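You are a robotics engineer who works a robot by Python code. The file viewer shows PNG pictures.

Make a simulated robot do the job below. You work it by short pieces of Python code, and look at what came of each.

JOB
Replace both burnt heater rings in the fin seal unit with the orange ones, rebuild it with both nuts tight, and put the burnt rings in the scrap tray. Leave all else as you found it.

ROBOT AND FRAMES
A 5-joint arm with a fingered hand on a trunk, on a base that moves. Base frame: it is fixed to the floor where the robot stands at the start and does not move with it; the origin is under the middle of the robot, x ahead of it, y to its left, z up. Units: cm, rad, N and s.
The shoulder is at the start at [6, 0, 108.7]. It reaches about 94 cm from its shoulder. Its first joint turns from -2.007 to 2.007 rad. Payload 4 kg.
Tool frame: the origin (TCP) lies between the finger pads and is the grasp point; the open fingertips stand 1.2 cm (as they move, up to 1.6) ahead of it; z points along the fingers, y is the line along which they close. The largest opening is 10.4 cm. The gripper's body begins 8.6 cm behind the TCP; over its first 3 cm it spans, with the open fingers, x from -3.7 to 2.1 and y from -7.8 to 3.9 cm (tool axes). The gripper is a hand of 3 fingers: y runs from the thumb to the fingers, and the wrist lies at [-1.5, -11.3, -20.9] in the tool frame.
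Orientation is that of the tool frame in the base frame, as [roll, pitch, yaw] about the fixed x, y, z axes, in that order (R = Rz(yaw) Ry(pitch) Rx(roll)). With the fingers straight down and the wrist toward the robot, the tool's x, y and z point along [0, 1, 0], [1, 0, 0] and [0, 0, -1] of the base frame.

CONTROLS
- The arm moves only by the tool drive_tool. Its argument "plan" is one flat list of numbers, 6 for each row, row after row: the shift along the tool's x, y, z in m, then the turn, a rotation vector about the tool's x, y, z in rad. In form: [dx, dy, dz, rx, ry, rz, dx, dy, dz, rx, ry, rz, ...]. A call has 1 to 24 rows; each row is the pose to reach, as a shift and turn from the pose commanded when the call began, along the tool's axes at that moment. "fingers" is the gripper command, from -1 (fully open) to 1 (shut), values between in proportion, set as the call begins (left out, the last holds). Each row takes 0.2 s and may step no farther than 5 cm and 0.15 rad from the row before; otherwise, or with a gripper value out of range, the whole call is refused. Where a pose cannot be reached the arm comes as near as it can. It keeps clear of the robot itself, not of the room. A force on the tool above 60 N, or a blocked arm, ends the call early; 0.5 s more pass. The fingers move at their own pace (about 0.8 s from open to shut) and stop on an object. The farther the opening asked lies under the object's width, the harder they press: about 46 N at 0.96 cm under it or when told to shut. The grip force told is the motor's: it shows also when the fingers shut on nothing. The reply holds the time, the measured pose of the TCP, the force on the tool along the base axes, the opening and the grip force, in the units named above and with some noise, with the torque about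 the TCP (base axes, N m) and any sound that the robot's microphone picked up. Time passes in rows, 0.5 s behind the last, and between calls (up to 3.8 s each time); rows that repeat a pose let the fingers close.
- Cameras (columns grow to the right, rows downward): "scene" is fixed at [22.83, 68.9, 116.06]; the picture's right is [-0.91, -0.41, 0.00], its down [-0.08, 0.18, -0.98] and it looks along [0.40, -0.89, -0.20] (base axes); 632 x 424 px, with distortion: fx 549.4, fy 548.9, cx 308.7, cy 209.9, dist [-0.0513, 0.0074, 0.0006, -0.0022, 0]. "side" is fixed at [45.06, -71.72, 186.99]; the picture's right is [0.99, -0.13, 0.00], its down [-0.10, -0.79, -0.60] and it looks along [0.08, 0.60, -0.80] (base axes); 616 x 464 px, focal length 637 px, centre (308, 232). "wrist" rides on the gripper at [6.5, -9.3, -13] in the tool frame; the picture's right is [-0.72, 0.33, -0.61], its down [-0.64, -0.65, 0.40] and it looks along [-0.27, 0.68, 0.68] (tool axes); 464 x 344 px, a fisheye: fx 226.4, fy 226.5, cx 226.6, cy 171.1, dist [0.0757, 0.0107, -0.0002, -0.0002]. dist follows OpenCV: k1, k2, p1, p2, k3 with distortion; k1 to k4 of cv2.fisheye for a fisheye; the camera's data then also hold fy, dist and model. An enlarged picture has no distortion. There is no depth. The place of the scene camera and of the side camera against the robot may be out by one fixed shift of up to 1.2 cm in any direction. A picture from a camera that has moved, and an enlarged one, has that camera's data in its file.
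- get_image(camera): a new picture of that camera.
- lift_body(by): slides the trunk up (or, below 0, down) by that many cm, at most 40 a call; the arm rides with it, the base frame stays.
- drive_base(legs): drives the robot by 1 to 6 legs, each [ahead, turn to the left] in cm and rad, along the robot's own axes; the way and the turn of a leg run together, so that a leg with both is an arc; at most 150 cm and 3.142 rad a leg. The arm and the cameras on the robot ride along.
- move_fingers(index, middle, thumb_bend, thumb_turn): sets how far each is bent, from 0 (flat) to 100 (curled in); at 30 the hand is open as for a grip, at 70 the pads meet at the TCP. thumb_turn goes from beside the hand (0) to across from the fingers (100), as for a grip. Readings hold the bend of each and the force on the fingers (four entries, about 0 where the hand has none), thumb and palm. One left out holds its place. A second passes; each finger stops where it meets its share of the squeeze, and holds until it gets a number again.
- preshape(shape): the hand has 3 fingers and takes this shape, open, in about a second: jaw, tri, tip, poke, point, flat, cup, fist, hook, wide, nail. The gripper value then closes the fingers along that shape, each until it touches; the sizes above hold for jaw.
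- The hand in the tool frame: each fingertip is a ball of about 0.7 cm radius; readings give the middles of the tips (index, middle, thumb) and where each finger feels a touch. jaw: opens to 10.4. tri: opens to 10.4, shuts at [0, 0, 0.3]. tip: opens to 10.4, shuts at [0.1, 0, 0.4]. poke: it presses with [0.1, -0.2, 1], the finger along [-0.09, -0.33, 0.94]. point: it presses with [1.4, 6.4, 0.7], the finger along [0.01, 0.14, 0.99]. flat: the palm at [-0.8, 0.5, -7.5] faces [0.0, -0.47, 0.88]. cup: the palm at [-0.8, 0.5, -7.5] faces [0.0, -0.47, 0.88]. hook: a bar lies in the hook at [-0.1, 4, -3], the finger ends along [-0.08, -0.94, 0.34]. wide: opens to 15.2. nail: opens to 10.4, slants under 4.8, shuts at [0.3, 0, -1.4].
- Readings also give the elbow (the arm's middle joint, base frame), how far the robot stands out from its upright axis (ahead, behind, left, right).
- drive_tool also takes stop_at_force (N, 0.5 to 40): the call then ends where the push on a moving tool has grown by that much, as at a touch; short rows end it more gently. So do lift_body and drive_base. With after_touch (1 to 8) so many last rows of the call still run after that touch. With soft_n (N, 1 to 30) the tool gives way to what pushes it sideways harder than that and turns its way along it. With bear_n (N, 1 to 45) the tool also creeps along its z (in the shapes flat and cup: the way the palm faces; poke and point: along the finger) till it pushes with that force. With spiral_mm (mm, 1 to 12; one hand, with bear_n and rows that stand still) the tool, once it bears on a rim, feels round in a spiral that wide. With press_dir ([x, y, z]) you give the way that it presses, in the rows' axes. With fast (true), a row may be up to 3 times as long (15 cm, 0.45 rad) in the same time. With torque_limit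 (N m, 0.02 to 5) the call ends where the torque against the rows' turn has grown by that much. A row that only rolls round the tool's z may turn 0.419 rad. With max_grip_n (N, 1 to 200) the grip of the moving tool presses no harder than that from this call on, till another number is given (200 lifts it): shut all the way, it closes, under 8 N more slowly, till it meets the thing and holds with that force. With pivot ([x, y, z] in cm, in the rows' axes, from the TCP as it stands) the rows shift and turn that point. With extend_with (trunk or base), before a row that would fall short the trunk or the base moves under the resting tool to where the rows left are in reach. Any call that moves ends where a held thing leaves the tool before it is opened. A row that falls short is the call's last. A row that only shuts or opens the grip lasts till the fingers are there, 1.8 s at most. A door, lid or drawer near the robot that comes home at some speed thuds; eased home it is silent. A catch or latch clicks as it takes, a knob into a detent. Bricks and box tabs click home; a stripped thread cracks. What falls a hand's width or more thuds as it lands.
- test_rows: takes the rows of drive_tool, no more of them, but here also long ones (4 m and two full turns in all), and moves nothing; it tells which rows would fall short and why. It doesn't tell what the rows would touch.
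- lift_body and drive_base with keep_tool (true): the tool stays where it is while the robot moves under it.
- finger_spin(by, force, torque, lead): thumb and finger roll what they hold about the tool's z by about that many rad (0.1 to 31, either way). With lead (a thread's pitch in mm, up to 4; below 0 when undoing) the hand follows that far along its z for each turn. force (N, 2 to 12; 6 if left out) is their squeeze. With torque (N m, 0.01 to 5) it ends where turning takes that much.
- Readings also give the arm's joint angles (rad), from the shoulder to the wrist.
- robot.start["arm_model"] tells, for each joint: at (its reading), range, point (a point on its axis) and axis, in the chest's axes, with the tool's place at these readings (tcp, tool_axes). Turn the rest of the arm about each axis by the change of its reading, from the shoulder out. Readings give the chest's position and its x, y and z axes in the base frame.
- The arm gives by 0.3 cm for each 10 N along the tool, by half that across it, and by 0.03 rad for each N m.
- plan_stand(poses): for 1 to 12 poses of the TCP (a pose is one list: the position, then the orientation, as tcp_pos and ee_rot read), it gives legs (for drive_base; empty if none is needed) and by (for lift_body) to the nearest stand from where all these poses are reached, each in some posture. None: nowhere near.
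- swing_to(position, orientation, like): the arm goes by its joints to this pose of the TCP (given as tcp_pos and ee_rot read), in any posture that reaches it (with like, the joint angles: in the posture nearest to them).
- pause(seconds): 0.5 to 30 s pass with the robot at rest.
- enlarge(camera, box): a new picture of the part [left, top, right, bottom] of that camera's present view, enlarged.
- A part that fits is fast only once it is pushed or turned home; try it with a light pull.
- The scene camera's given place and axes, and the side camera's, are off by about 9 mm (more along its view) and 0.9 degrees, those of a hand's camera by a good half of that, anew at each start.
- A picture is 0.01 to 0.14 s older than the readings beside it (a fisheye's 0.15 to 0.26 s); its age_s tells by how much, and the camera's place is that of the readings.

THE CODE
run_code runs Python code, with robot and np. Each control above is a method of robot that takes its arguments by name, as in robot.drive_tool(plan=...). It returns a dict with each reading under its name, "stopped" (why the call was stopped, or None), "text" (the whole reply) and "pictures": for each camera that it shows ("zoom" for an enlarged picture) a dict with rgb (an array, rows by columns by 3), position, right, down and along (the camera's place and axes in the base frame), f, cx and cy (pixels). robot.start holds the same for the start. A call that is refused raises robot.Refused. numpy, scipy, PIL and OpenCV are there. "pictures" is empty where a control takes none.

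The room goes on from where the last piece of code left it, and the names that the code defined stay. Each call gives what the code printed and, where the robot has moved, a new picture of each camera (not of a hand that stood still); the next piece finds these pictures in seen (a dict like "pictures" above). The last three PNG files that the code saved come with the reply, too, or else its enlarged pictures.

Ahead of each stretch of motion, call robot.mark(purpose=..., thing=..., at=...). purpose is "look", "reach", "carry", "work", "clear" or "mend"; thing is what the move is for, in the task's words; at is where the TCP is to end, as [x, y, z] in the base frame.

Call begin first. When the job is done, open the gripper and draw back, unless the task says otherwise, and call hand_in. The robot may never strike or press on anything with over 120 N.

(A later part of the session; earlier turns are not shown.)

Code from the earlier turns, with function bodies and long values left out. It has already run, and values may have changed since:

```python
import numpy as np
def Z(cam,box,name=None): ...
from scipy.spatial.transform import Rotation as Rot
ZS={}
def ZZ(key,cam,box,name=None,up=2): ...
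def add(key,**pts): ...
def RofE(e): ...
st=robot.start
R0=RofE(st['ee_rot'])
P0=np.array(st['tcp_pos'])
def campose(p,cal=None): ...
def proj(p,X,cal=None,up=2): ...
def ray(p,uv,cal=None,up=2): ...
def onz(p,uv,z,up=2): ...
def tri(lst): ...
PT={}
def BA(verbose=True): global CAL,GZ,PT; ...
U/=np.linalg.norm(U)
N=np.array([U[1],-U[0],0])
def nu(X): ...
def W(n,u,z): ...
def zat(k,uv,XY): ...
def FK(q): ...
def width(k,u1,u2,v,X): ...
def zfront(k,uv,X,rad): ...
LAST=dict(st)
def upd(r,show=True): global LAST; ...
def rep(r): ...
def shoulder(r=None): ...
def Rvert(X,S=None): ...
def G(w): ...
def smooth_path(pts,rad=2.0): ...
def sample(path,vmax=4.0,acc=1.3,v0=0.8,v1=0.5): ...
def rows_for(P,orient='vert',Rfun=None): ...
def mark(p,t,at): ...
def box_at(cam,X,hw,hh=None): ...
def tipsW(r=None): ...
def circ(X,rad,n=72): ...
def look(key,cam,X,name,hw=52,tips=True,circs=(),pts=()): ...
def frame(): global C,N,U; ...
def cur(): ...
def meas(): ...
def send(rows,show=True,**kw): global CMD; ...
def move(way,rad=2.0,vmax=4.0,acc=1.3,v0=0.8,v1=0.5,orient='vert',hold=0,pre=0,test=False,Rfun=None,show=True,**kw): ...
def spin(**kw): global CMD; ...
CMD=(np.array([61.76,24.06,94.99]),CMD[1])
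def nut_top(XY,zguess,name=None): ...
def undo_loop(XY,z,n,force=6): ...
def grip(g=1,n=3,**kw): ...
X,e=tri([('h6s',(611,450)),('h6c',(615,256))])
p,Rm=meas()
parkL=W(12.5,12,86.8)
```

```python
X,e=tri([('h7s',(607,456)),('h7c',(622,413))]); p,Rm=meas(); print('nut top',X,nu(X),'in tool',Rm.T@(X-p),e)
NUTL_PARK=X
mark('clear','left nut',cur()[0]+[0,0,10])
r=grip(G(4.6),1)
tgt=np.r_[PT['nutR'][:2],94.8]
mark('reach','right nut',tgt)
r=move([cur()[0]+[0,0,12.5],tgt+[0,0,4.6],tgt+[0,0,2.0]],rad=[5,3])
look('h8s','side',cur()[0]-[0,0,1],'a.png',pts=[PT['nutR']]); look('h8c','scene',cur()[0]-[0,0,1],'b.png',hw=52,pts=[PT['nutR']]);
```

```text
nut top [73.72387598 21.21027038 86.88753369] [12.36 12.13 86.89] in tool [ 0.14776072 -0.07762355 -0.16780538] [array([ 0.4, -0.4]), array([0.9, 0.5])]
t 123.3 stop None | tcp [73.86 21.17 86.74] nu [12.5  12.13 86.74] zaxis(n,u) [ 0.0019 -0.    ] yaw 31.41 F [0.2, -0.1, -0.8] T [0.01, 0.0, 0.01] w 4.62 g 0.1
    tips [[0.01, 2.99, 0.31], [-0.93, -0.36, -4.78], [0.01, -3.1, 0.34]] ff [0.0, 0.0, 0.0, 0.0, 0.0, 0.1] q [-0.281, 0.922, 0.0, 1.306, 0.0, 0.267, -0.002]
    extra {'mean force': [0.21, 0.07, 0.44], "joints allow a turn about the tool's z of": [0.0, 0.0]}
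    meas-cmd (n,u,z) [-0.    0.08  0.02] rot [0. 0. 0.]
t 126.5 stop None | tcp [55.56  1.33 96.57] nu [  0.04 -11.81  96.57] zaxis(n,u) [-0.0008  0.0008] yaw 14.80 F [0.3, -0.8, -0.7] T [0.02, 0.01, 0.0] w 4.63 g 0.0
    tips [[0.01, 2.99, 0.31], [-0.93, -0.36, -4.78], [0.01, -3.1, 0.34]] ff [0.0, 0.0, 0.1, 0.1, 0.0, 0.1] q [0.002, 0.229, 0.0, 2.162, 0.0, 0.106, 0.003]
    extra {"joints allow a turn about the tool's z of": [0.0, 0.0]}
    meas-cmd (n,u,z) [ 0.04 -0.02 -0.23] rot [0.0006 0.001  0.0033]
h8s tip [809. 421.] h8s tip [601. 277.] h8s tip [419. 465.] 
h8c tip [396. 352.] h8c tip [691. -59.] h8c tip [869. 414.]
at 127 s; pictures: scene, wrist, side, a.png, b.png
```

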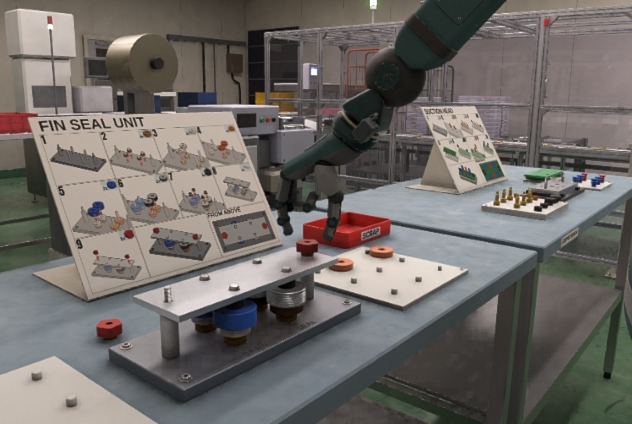

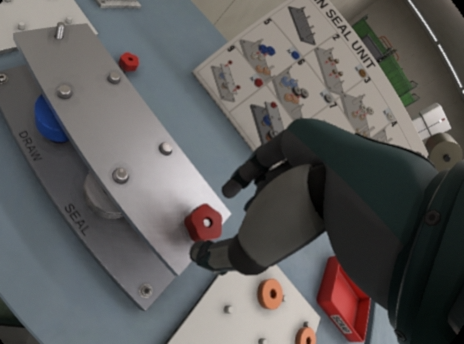

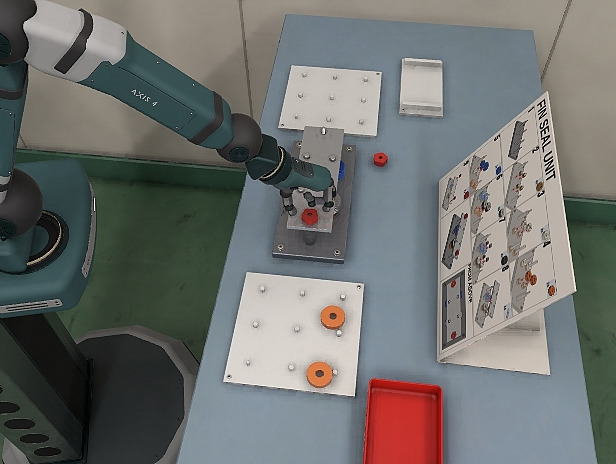

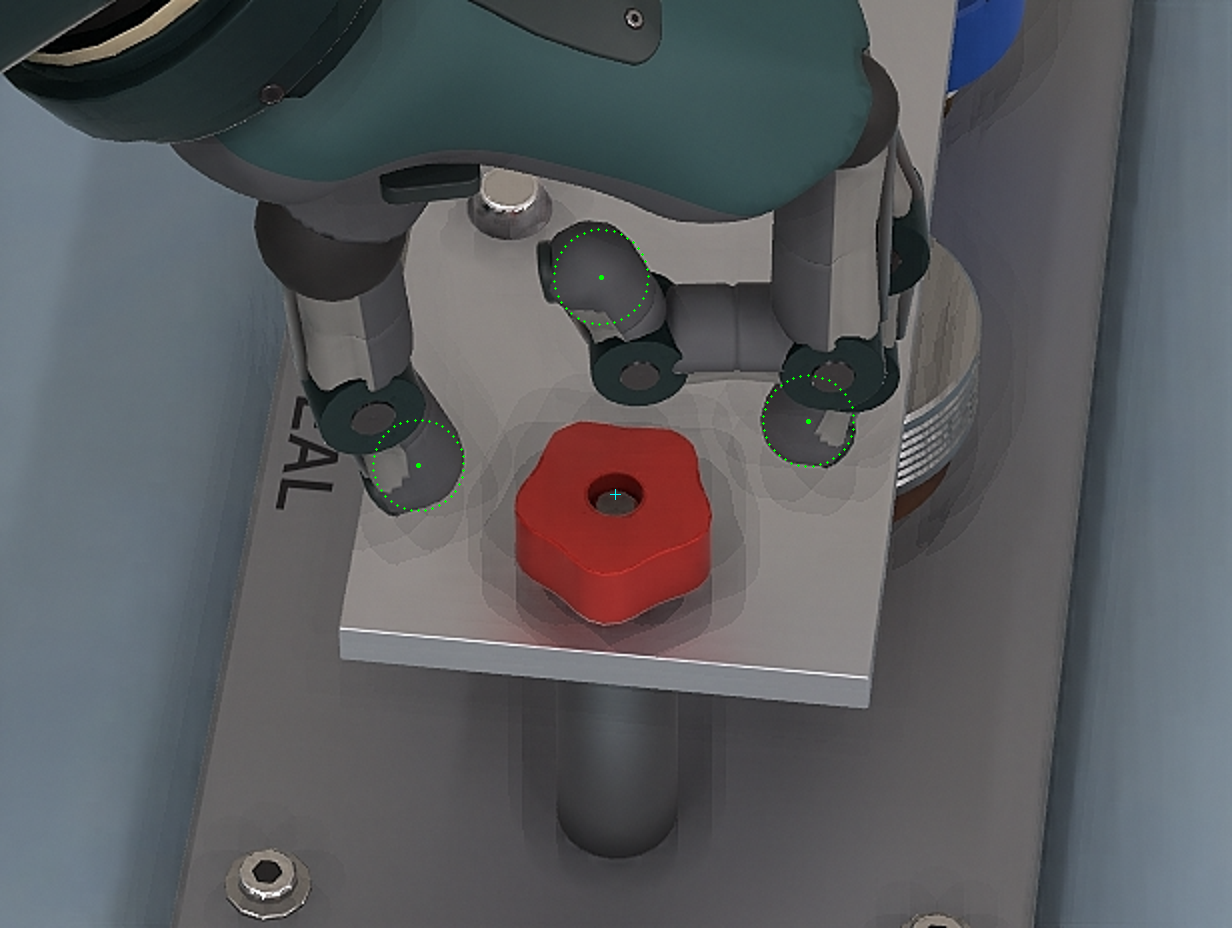

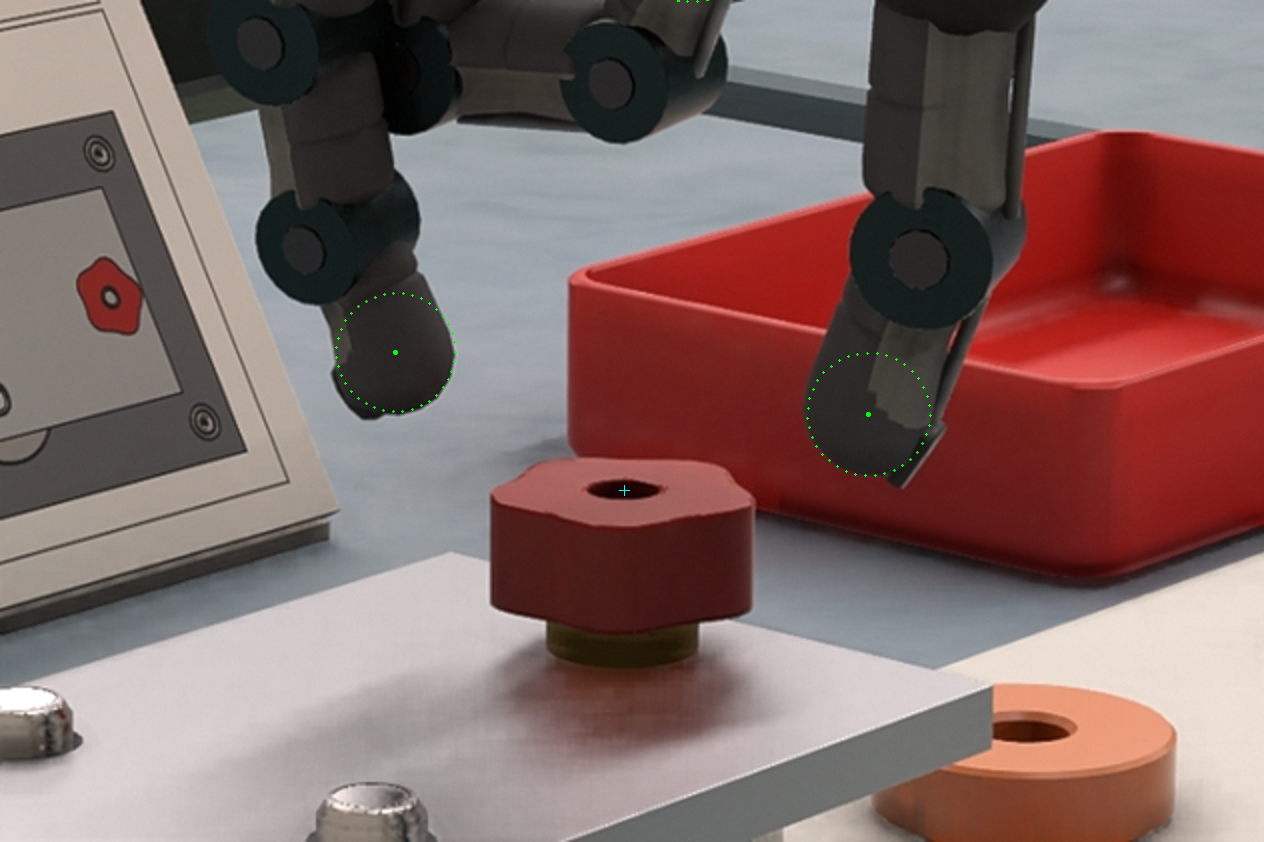

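```python
r=move([np.r_[PT['nutR'][:2],94.95]],vmax=1.0,fingers=G(4.0))
mark('work','right nut',np.r_[PT['nutR'][:2],95.0])
r=spin(by=-6.3,force=12); m=nut_top(PT['nutR'],95.1,'a.png'); print(m)
if m and m[0]>95.05:
    r=spin(by=-6.3,force=6); m=nut_top(PT['nutR'],m[0]+0.15,'a.png'); print(m)
```

```text
t 127.4 stop None | tcp [55.5   1.38 94.94] nu [ -0.04 -11.78  94.94] zaxis(n,u) [0.0013 0.0014] yaw 14.80 F [0.0, -0.2, -0.4] T [0.0, -0.01, -0.02] w 3.69 g 0.2
    tips [[0.05, 2.63, 0.44], [-0.85, -0.38, -4.71], [-0.02, -2.81, 0.33]] ff [0.1, 0.1, 0.0, 0.1, 0.1, 0.0] q [0.003, 0.264, 0.0, 2.176, 0.0, 0.058, 0.003]
    extra {"joints allow a turn about the tool's z of": [0.0, 0.0]}
    meas-cmd (n,u,z) [-0.04  0.01 -0.01] rot [-0.0016  0.001   0.0035]
t 152.1 stop None | tcp [55.57  1.3  94.79] nu [  0.05 -11.84  94.79] zaxis(n,u) [-0.0008  0.0008] yaw 14.80 F [0.3, -0.1, 0.0] T [-0.01, -0.01, -0.04] w 3.25 g 0.2
    tips [[-0.01, 2.46, 0.47], [-0.74, -0.29, -5.06], [0.08, -2.51, 0.33]] ff [0.0, 0.1, 0.1, 0.0, 0.0, 0.0] q [0.003, 0.265, 0.0, 2.175, 0.0, 0.056, 0.002]
    extra {'mean force': [1.08, 0.16, 0.05], 'fingers rolled': -6.266, 'strokes': 11}
(95.121, 0.009)
t 176.7 stop None | tcp [55.57  1.31 94.79] nu [  0.05 -11.83  94.79] zaxis(n,u) [-0.0008  0.0008] yaw 14.80 F [0.4, -0.3, -0.5] T [-0.04, 0.01, -0.04] w 3.7 g 0.0
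    tips [[0.08, 2.44, 0.37], [-0.98, -0.35, -5.09], [0.0, -2.65, 0.26]] ff [0.1, 0.1, 0.0, 0.1, 0.0, 0.0] q [0.003, 0.265, 0.0, 2.175, 0.0, 0.056, 0.002]
    extra {'mean force': [0.5, -0.12, 0.15], 'fingers rolled': -6.266, 'strokes': 11}
(95.294, 0.004)
at 177 s; pictures: scene, wrist, side, a.png
```

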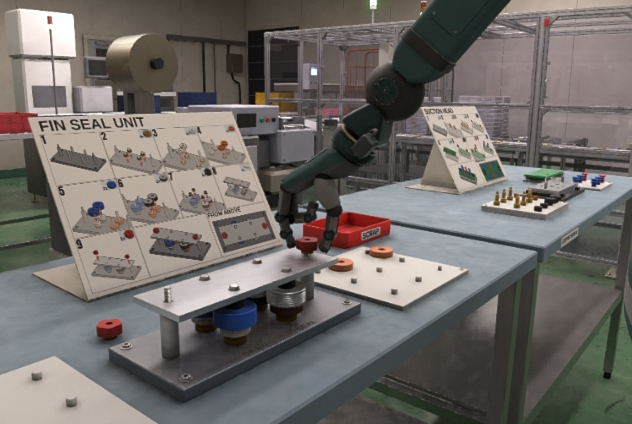

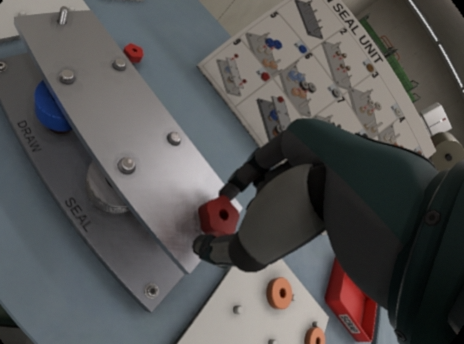

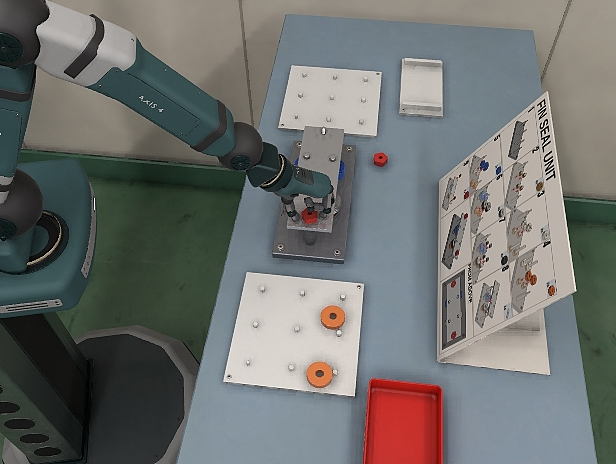

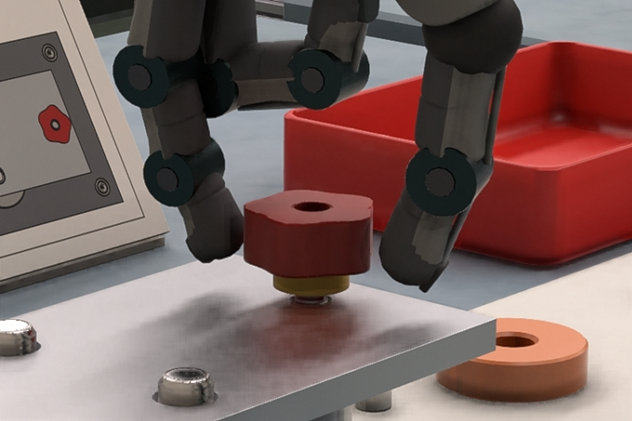

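```python
r=move([cur()[0]+[0,0,0.3]])
r=spin(by=-6.7,force=6); m=nut_top(PT['nutR'],95.44,'a.png'); print(m)
if m and m[0]>95.43:
    mark('carry','right nut',np.r_[PT['nutR'][:2],97.5])
    r=grip(1,1,max_grip_n=9)
    r=move([cur()[0]+[0,0,2.3]],vmax=0.5,v0=0.3,v1=0.4,stop_at_force=6)
    look('h9s','side',cur()[0],'a.png',pts=[PT['nutR']]); look('h9c','scene',cur()[0]-[0,0,1.5],'b.png',hw=52,pts=[PT['nutR']]);
```

```text
t 177.3 stop None | tcp [55.65  1.5  95.17] nu [  0.08 -11.62  95.17] zaxis(n,u) [-0.0008  0.0008] yaw 14.85 F [0.6, -0.6, 0.6] T [-0.03, 0.0, 0.02] w 3.77 g 0.1
    tips [[0.08, 2.44, 0.37], [-0.85, -0.44, -4.7], [0.0, -2.65, 0.26]] ff [0.0, 0.1, 0.0, 0.0, 0.0, 0.0] q [0.0, 0.26, 0.0, 2.171, 0.0, 0.066, 0.005]
    extra {"joints allow a turn about the tool's z of": [0.0, 0.0]}
    meas-cmd (n,u,z) [ 0.08  0.17 -0.08] rot [0.0006 0.001  0.0025]
t 202.1 stop None | tcp [55.57  1.38 95.17] nu [  0.03 -11.76  95.17] zaxis(n,u) [-0.0008  0.0008] yaw 14.80 F [0.0, -0.3, -0.5] T [-0.03, 0.03, 0.0] w 3.37 g 0.1
    tips [[0.04, 2.39, 0.43], [-0.88, -0.33, -5.13], [0.0, -2.65, 0.26]] ff [0.0, 0.0, 0.0, 0.1, 0.0, 0.1] q [0.002, 0.26, 0.0, 2.171, 0.0, 0.065, 0.003]
    extra {'mean force': [0.04, -0.09, 0.0], 'fingers rolled': -6.65, 'strokes': 11}
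(95.462, 0.007)
t 203.2 stop None | tcp [55.57  1.39 95.16] nu [  0.03 -11.75  95.16] zaxis(n,u) [-0.0008  0.0008] yaw 14.80 F [0.0, 0.7, -0.2] T [-0.03, -0.01, -0.01] w 2.1 g 9.2
    tips [[-0.09, 1.81, 0.42], [-0.89, -0.25, -5.15], [0.02, -2.07, 0.34]] ff [8.9, 0.0, 0.0, 0.1, 8.9, 0.0] q [0.002, 0.26, 0.0, 2.171, 0.0, 0.065, 0.003]
    extra {'mean force': [0.05, 0.01, 0.27], 'touch': [[0.03, 1.44, 0.41], None, [0.15, -1.52, 0.31]], "joints allow a turn about the tool's z of": [0.0, 0.0]}
    meas-cmd (n,u,z) [ 0.03  0.04 -0.09] rot [0.0006 0.001  0.0035]
t 204.5 stop None | tcp [55.54  1.53 97.53] nu [ -0.04 -11.62  97.53] zaxis(n,u) [-0.0008  0.0008] yaw 14.80 F [0.7, -0.5, 0.4] T [0.02, 0.0, -0.01] w 2.11 g 9.4
    tips [[-0.09, 1.81, 0.42], [-0.8, -0.18, -5.82], [0.02, -2.07, 0.34]] ff [9.5, 0.1, 0.0, 0.1, 9.4, 0.0] q [0.002, 0.208, 0.0, 2.159, 0.0, 0.129, 0.003]
    extra {'touch': [[0.02, 1.44, 0.45], None, [0.12, -1.44, 0.31]], "joints allow a turn about the tool's z of": [0.0, 0.0]}
    meas-cmd (n,u,z) [-0.04  0.17 -0.02] rot [0.0006 0.001  0.0035]
h9s tip [731. 466.] h9s tip [608. 249.] h9s tip [482. 485.] 
h9c tip [483. 320.] h9c tip [ 669. -202.] h9c tip [782. 352.]
at 205 s; pictures: scene, wrist, side, a.png, b.png
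```

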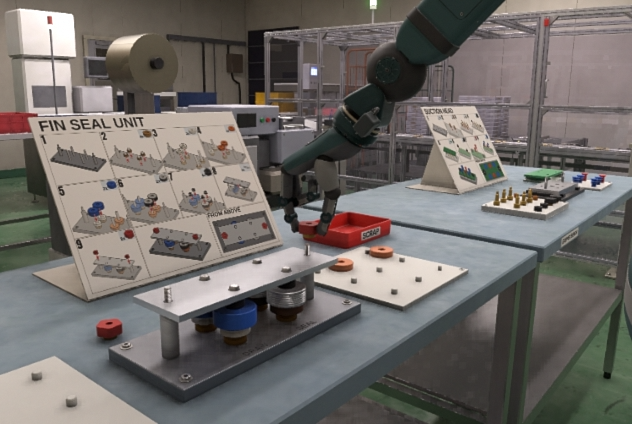

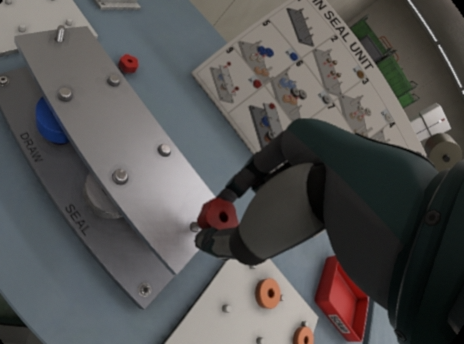

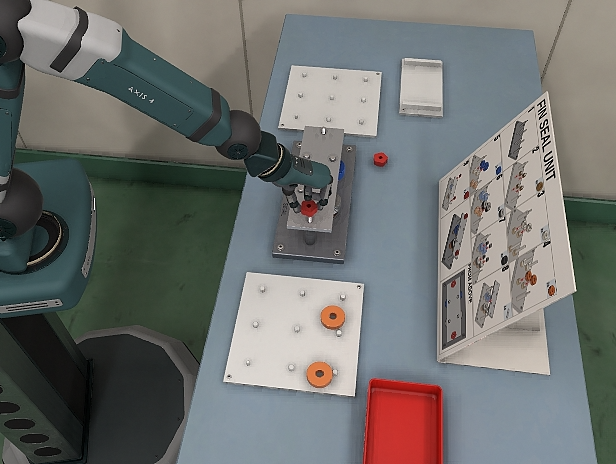

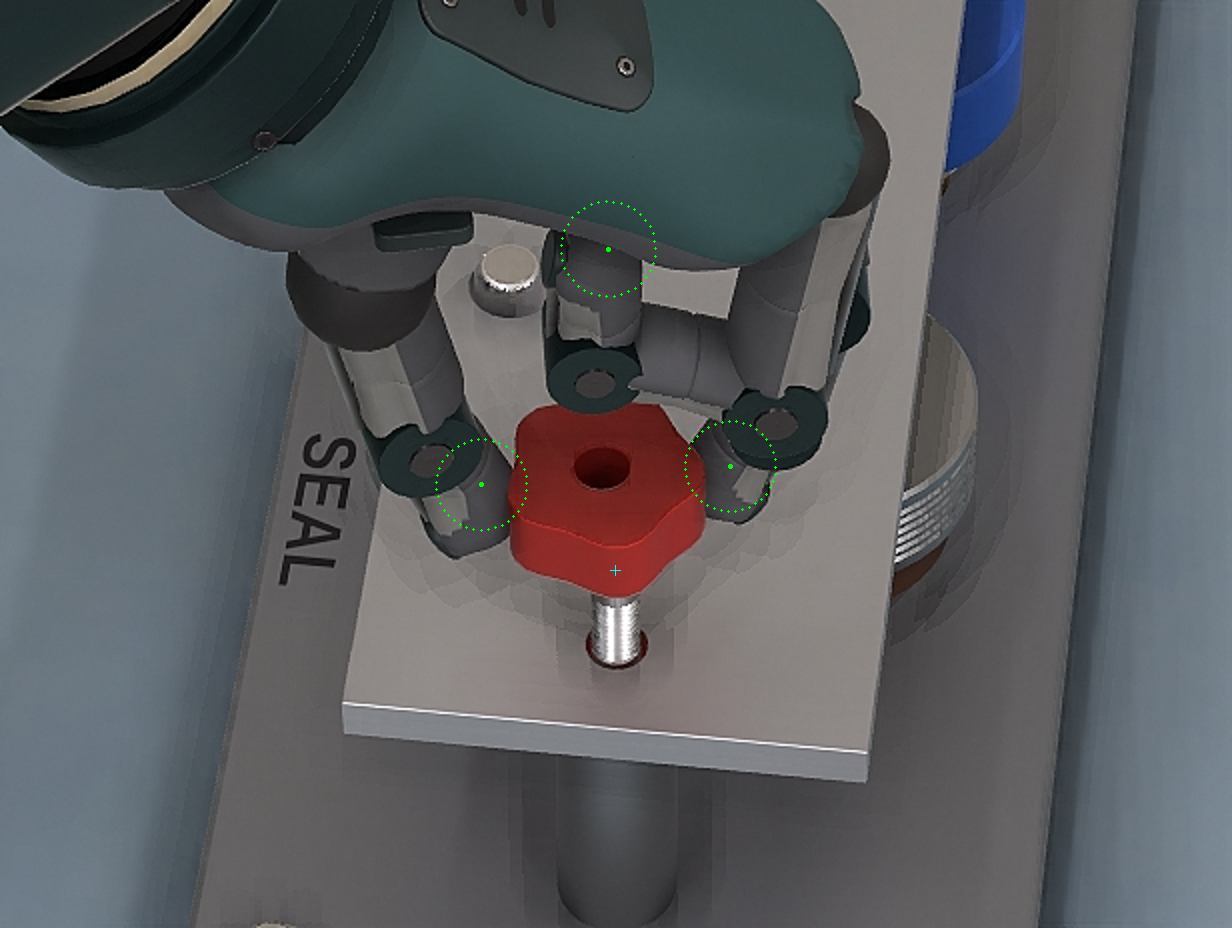

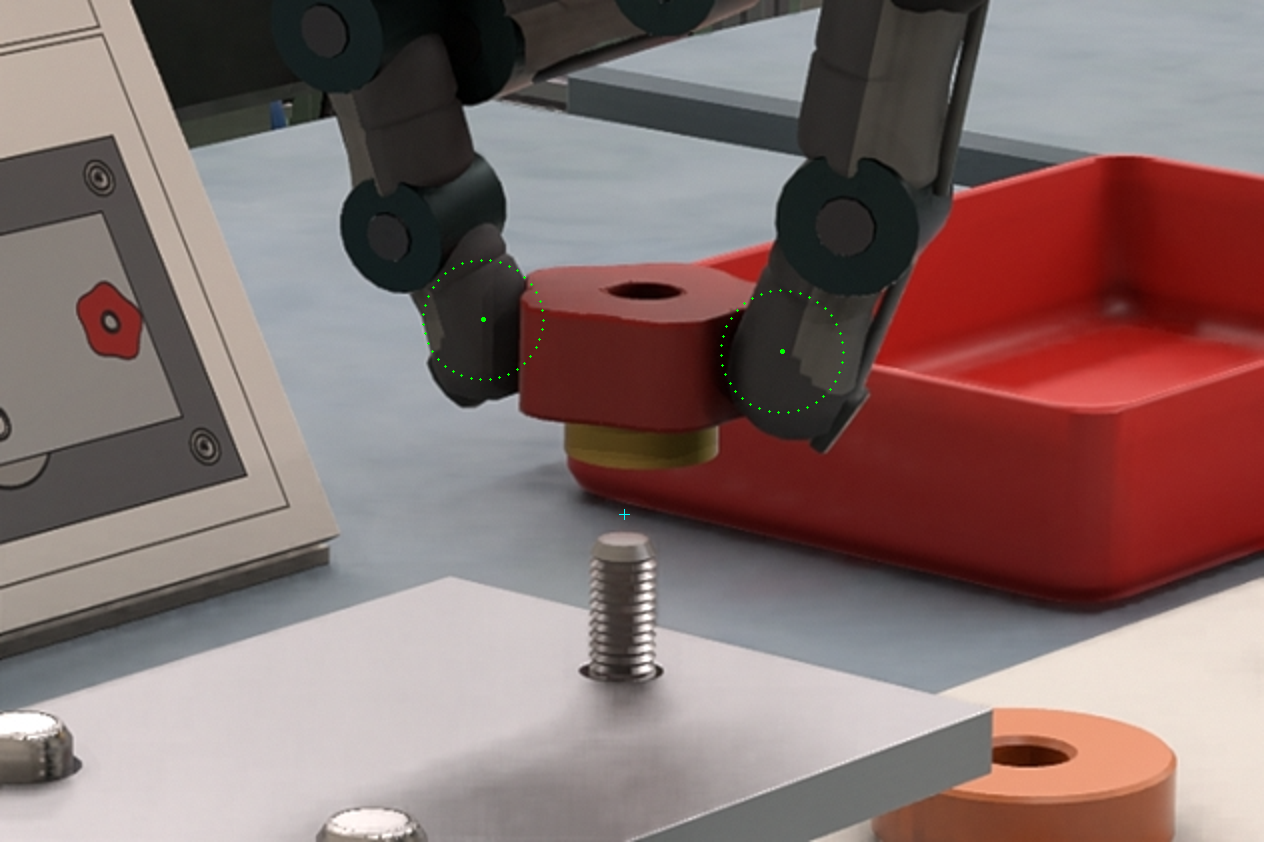

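```python
w0=st['pictures']['wrist']; Rw0=np.array([w0['right'],w0['down'],w0['along']]).T
CAM_T=R0.T@(w0['position']-P0); CAM_R=R0.T@Rw0
def pose_from_wrist(p):
    Rw=np.array([p['right'],p['down'],p['along']]).T; Rt=Rw@CAM_R.T; u,s,vt=np.linalg.svd(Rt); Rt=u@vt
    return np.array(p['position'])-Rt@CAM_T,Rt
def refresh():
    p=robot.get_image(camera='wrist')['pictures']['wrist']; X,Rt=pose_from_wrist(p)
    LAST['tcp_pos']=[float(x) for x in X.round(3)]; LAST['ee_rot']=list(Rot.from_matrix(Rt).as_euler('xyz'))
    s='now nu %s zaxis %s'%(nu(X),np.round([Rt[:,2]@N,Rt[:,2]@U],4))
    if CMD is not None: e=X-CMD[0]; s+=' meas-cmd %s'%np.round([e@N,e@U,e[2]],2)
    print(s); return p
print(CAM_T); refresh()
look('h9s','side',cur()[0],'a.png',pts=[PT['nutR']]); look('h9c','scene',cur()[0]-[0,0,1.5],'b.png',hw=52,pts=[PT['nutR']]);
```

```text
[  6.35367474  -9.26656723 -12.91409497]
now nu [ -0.16 -11.49  97.47] zaxis [-0.0021  0.0024] meas-cmd [-0.16  0.31 -0.08]
h9s tip [723. 461.] h9s tip [602. 245.] h9s tip [475. 480.] 
h9c tip [483. 329.] h9c tip [ 669. -195.] h9c tip [784. 360.]
at 205 s; pictures: a.png, b.png
```

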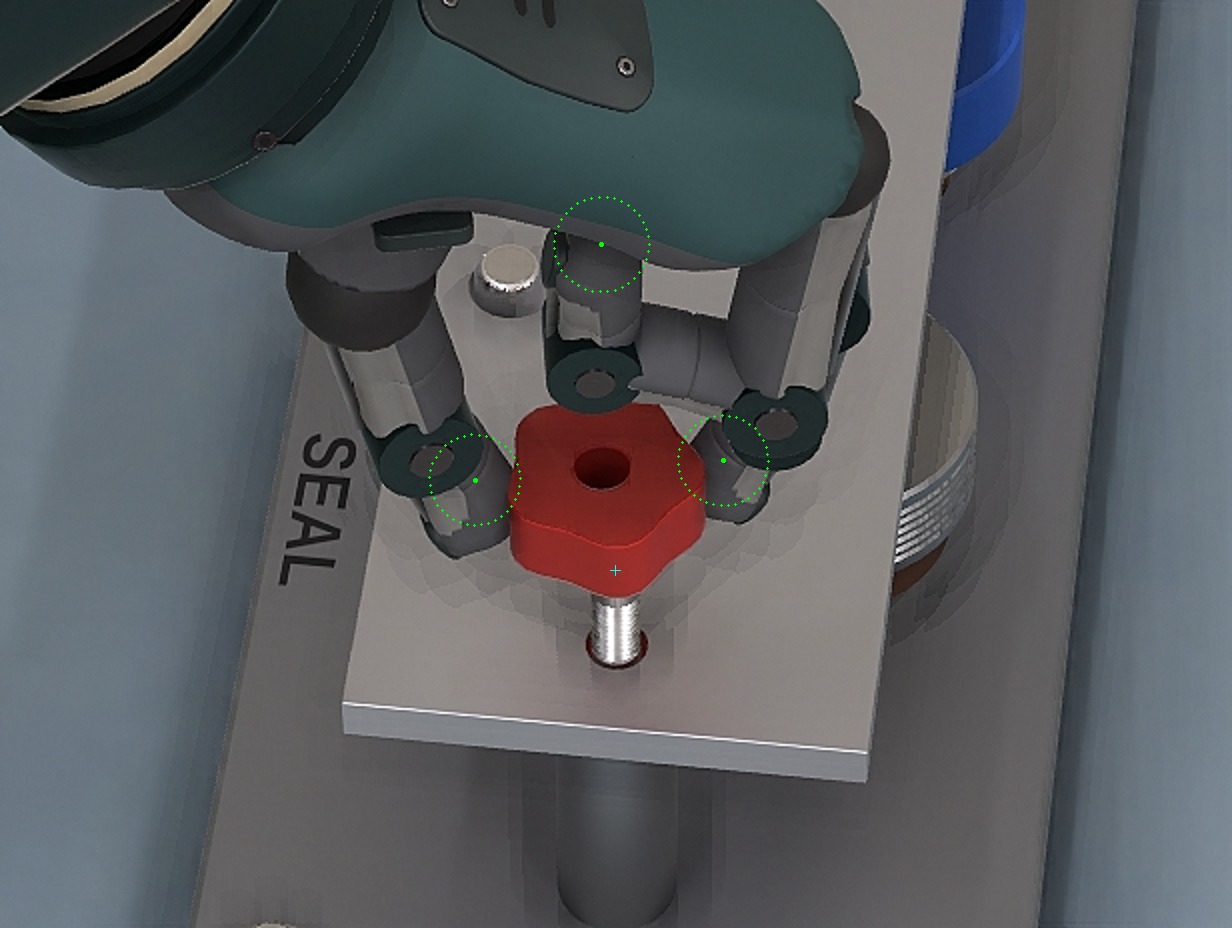

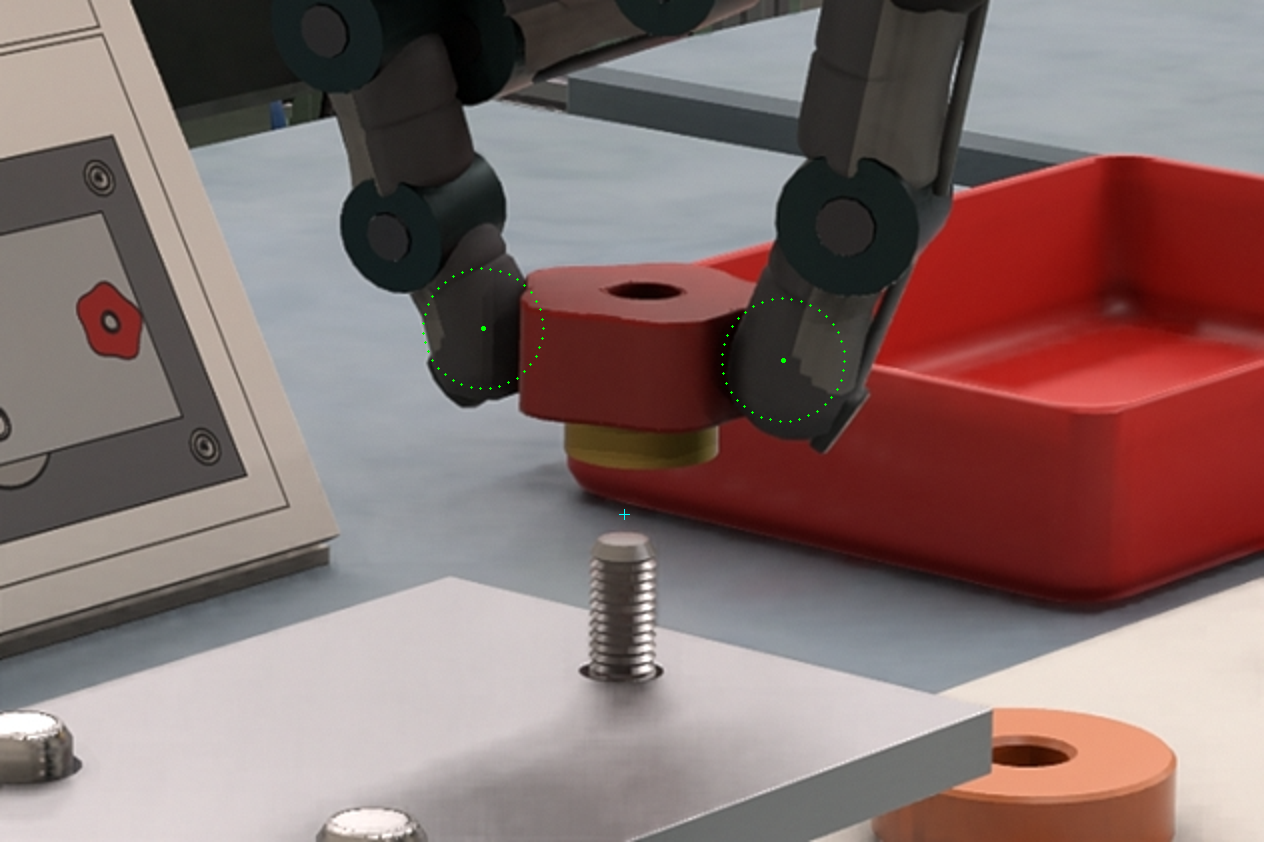

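```python
X,e=tri([('h9s',(602,468)),('h9c',(646,290))]); print('nut top',nu(X),'cmd',nu(cur()[0]),e)
print('stud R',tri([('h9c',(623,540)),('h9s',(616,583))]))
WL=[]
_upd=upd
def upd(r,show=True):
    r=_upd(r,show)
    w=r.get('pictures',{}).get('wrist')
    if w is not None:
        p,Rm=meas(); Rw=np.array([w['right'],w['down'],w['along']]).T
        WL.append((Rm.T@(w['position']-p),Rot.from_matrix(CAM_R.T@Rm.T@Rw).as_rotvec()))
    return r
parkR=W(12.5,-8,86.7)
mark('carry','right nut',parkR)
r=move([W(12.5,-8,98.5),parkR+[0,0,0.6]],rad=5,vmax=3.5)
r=move([cur()[0]-[0,0,1.1]],vmax=0.2,v0=0.2,v1=0.2,stop_at_force=2.5)
look('h7s','side',cur()[0],'a.png'); look('h7c','scene',cur()[0],'b.png',hw=52);
print(WL, r['pictures'].keys())
```

```text
nut top [ -0.18 -11.94  97.65] cmd [  0.   -11.79  97.55] [array([ 0.7, -0.5]), array([1. , 0.4])]
stud R (array([55.54000478,  1.35881221, 94.64149322]), [array([0.9, 0.3]), array([ 0.6, -0.4])])
t 206.7 stop None | tcp [68.59  1.83 87.39] nu [12.48 -7.92 87.39] zaxis(n,u) [ 0.0028 -0.0003] yaw 15.43 F [0.2, 0.3, 0.1] T [-0.02, 0.03, -0.03] w 2.11 g 8.6
    tips [[-0.09, 1.81, 0.42], [-0.8, -0.18, -5.82], [0.02, -2.07, 0.34]] ff [9.6, 0.0, 0.0, 0.1, 9.5, 0.0] q [-0.005, 0.7, 0.0, 1.714, 0.0, 0.079, 0.0]
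    extra {'touch': [[0.05, 1.44, 0.41], None, [0.13, -1.49, 0.31]], "joints allow a turn about the tool's z of": [0.0, 0.0]}
    meas-cmd (n,u,z) [-0.02  0.08  0.09] rot [-0.0026 -0.001  -0.0006]
t 208.6 stop stopped in row 6: the force on the tool changed by as much as was asked; the commanded pose now lies on the row's line, as far along as the tool got | tcp [68.61  1.8  86.54] nu [12.51 -7.94 86.54] zaxis(n,u) [0.0047 0.0003] yaw 15.43 F [0.4, 0.2, 1.4] T [0.02, 0.03, 0.06] w 2.12 g 9.2
    tips [[-0.09, 1.81, 0.42], [-0.8, -0.18, -5.82], [0.02, -2.07, 0.34]] ff [9.4, 0.1, 0.1, 0.0, 9.7, 0.0] q [-0.005, 0.717, 0.0, 1.71, 0.0, 0.063, -0.002]
    extra {'touch': [[-0.08, 1.48, 0.37], None, [0.14, -1.5, 0.31]], "joints allow a turn about the tool's z of": [0.0, 0.0], 'stopped in row 6': "the force on the tool changed by as much as was asked; the commanded pose now lies on the row's line, as far along as the tool got"}
h7s tip [726. 469.] h7s tip [647. 283.] h7s tip [497. 489.] 
h7c tip [519. 432.] h7c tip [672. -29.] h7c tip [773. 476.] 
[] dict_keys([])
at 209 s; pictures: scene, wrist, side, a.png, b.png
```

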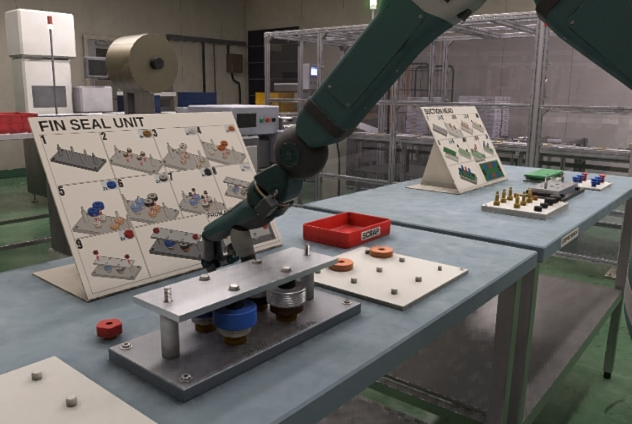

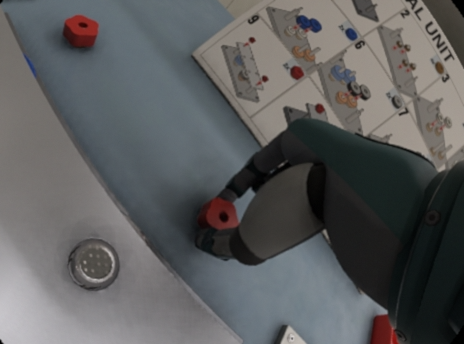

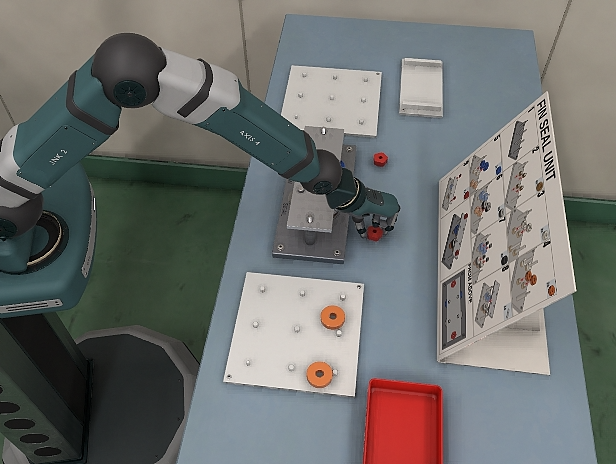

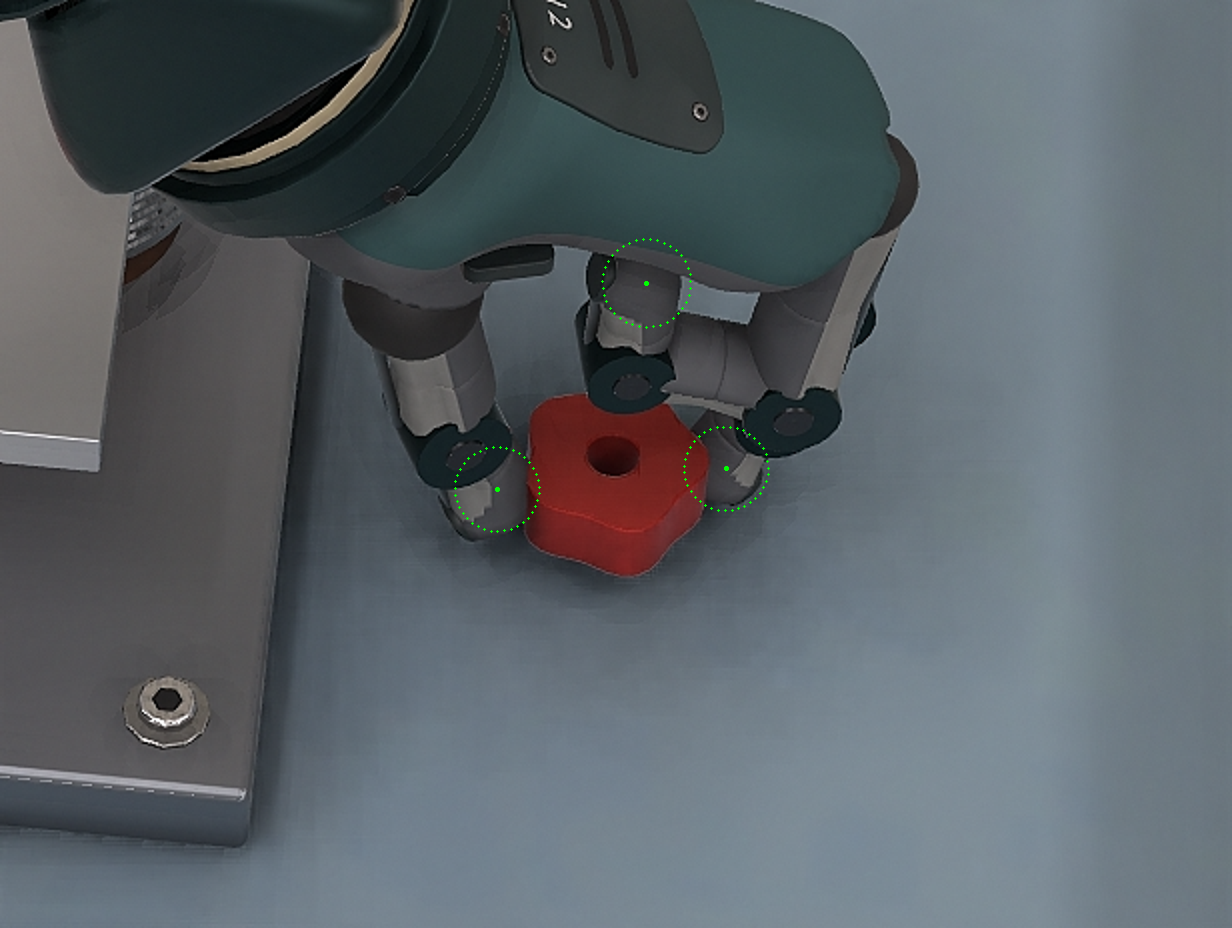

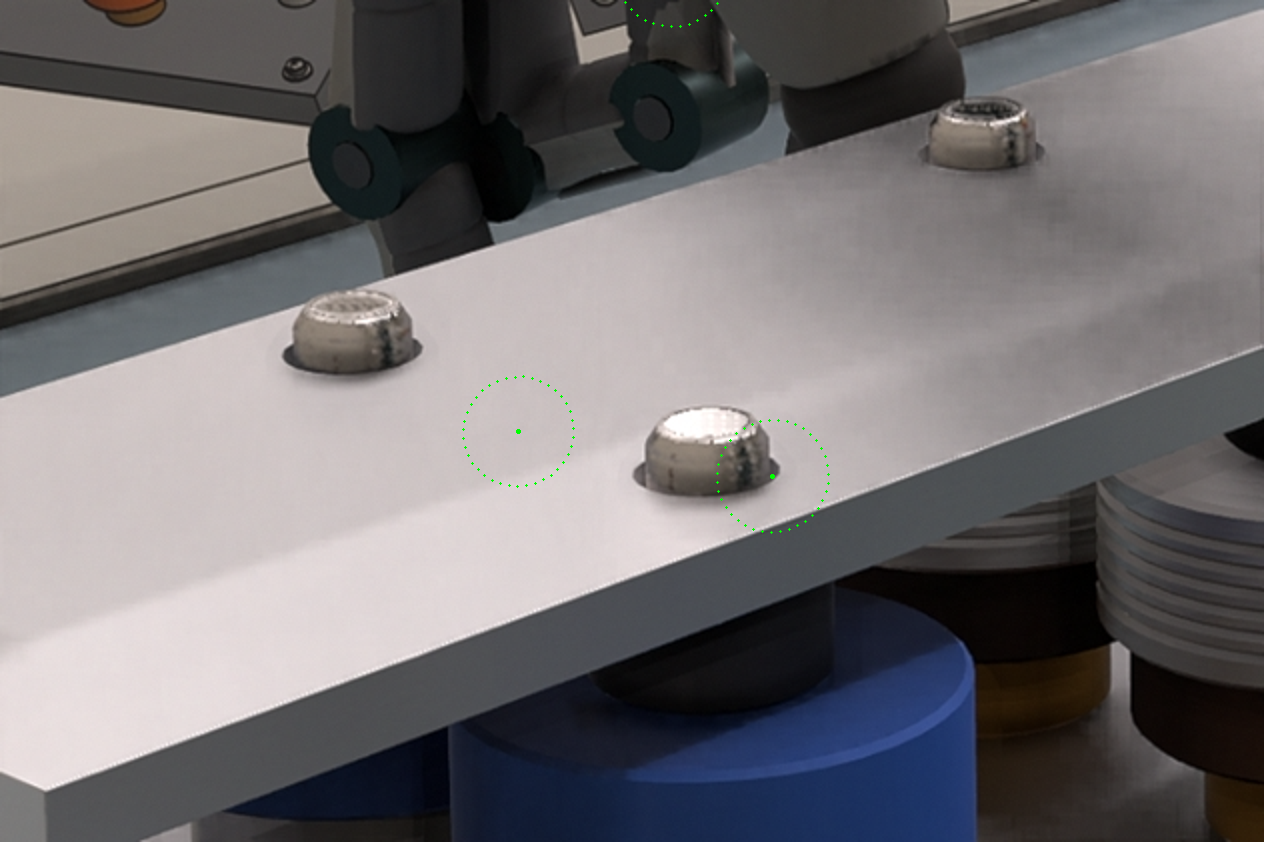

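```python
NUTR_PARK=onz(ZS['h7s'],(613,456),86.89); print(nu(NUTR_PARK))
mark('clear','right nut',cur()[0]+[0,0,10])
r=grip(G(4.6),1)
hov=W(0,0,101)
mark('reach','top plate',hov)
r=move([cur()[0]+[0,0,14.3],hov],rad=7)
def base_nu():
    c=np.array(LAST['chest position']); ax=np.array(LAST['chest axes'])[0]
    return nu(c)[:2],np.degrees(np.arctan2(ax@U,ax@N)).round(2),nu(shoulder())[:2]
print(base_nu())
b,h,s=base_nu(); turn=np.radians(90-h); Rr=(-50.2-b[0])/(1-np.sin(np.radians(h))); du=Rr*np.cos(np.radians(h))
legs=[[float(Rr*turn),float(turn)],[float(-7.4-b[1]-du),0.0]]; print(legs)
try:
    r=upd(robot.drive_base(legs=legs,keep_tool=True)); CMD=None; print(r['text']); print(base_nu())
except robot.Refused as e: print('refused',e)
```

```text
[12.36 -8.08 86.89]
t 210.1 stop None | tcp [68.62  1.81 86.51] nu [12.51 -7.93 86.51] zaxis(n,u) [0.0047 0.0003] yaw 15.43 F [-0.3, 0.5, 0.0] T [-0.03, -0.02, 0.0] w 4.67 g 0.1
    tips [[-0.02, 3.11, 0.39], [-0.9, -0.41, -4.59], [-0.04, -3.03, 0.29]] ff [0.1, 0.0, 0.1, 0.0, 0.1, 0.0] q [-0.005, 0.719, 0.0, 1.71, 0.0, 0.061, 0.0]
    extra {'mean force': [-0.13, 0.17, 0.19], "joints allow a turn about the tool's z of": [0.0, 0.0]}
    meas-cmd (n,u,z) [ 0.01  0.01 -0.03] rot [0. 0. 0.]
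t 212.5 stop None | tcp [ 58.82  12.87 100.99] nu [  0.16   0.18 100.99] zaxis(n,u) [-0.0077 -0.0017] yaw 27.06 F [0.3, 1.4, 1.5] T [-0.05, -0.04, -0.05] w 4.57 g 0.1
    tips [[-0.02, 3.0, 0.42], [-0.9, -0.41, -4.59], [-0.04, -3.03, 0.29]] ff [0.0, 0.0, 0.0, 0.0, 0.0, 0.0] q [-0.209, 0.264, 0.0, 1.955, 0.0, 0.284, 0.005]
    extra {"joints allow a turn about the tool's z of": [0.0, 0.0]}
    meas-cmd (n,u,z) [ 0.16  0.18 -0.01] rot [0.0076 0.002  0.0022]
(array([-53.25, -27.63]), np.float64(15.19), array([-47.46, -26.06]))
[[5.396258048465845, 1.305680813416958], [16.241487012281834, 0.0]]
t 215.1 stop None | tcp [ 58.61  12.87 101.12] nu [ -0.04   0.12 101.12] zaxis(n,u) [-0.0028 -0.0092] yaw 26.54 F [0.1, 1.1, -0.1] T [0.03, -0.02, 0.04] w 4.57 g 0.1
    tips [[-0.02, 3.0, 0.42], [-0.9, -0.41, -4.59], [-0.04, -3.03, 0.29]] ff [0.0, 0.1, 0.0, 0.1, 0.1, 0.0] q [0.002, 0.239, 0.0, 1.991, 0.0, 0.271, -0.009]
    extra {'cut short': 'leg 1'}
t: 215.1
tcp_pos: [58.61, 12.87, 101.12]
ee_rot: [-3.135, 0.007, 1.769]
force: [0.1, 1.1, -0.1]
wrist_torque: [0.03, -0.02, 0.04]
gripper_width: 4.57
grasp_force: 0.1
shape: tip
bend: [52.0, 93.0, 50.0, 100.0]
finger forces: [0.0, 0.1, 0.0, 0.1, 0.1, 0.0]
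fingertips: [[-0.02, 3.0, 0.42], [-0.9, -0.41, -4.59], [-0.04, -3.03, 0.29]]
joint angles: [0.002, 0.239, 0.0, 1.991, 0.0, 0.271, -0.009]
elbow: [18.03, 3.5, 140.92]
trunk travel left (down, up): [-60.0, 39.0]
robot x, y, heading: [0.31, -0.07, 0.185]
stands out: [64.4, 28.6, 32.6, 32.6]
chest position: [0.63, 0.15, 108.6]
chest axes: [[0.9813, 0.1922, 0.0002], [-0.1922, 0.9813, 0.0], [-0.0002, 0.0, 1.0]]
cut short: leg 1
(array([-52.67, -27.34]), np.float64(26.27), array([-47.29, -24.69]))
at 215 s; pictures: scene, wrist, side
```

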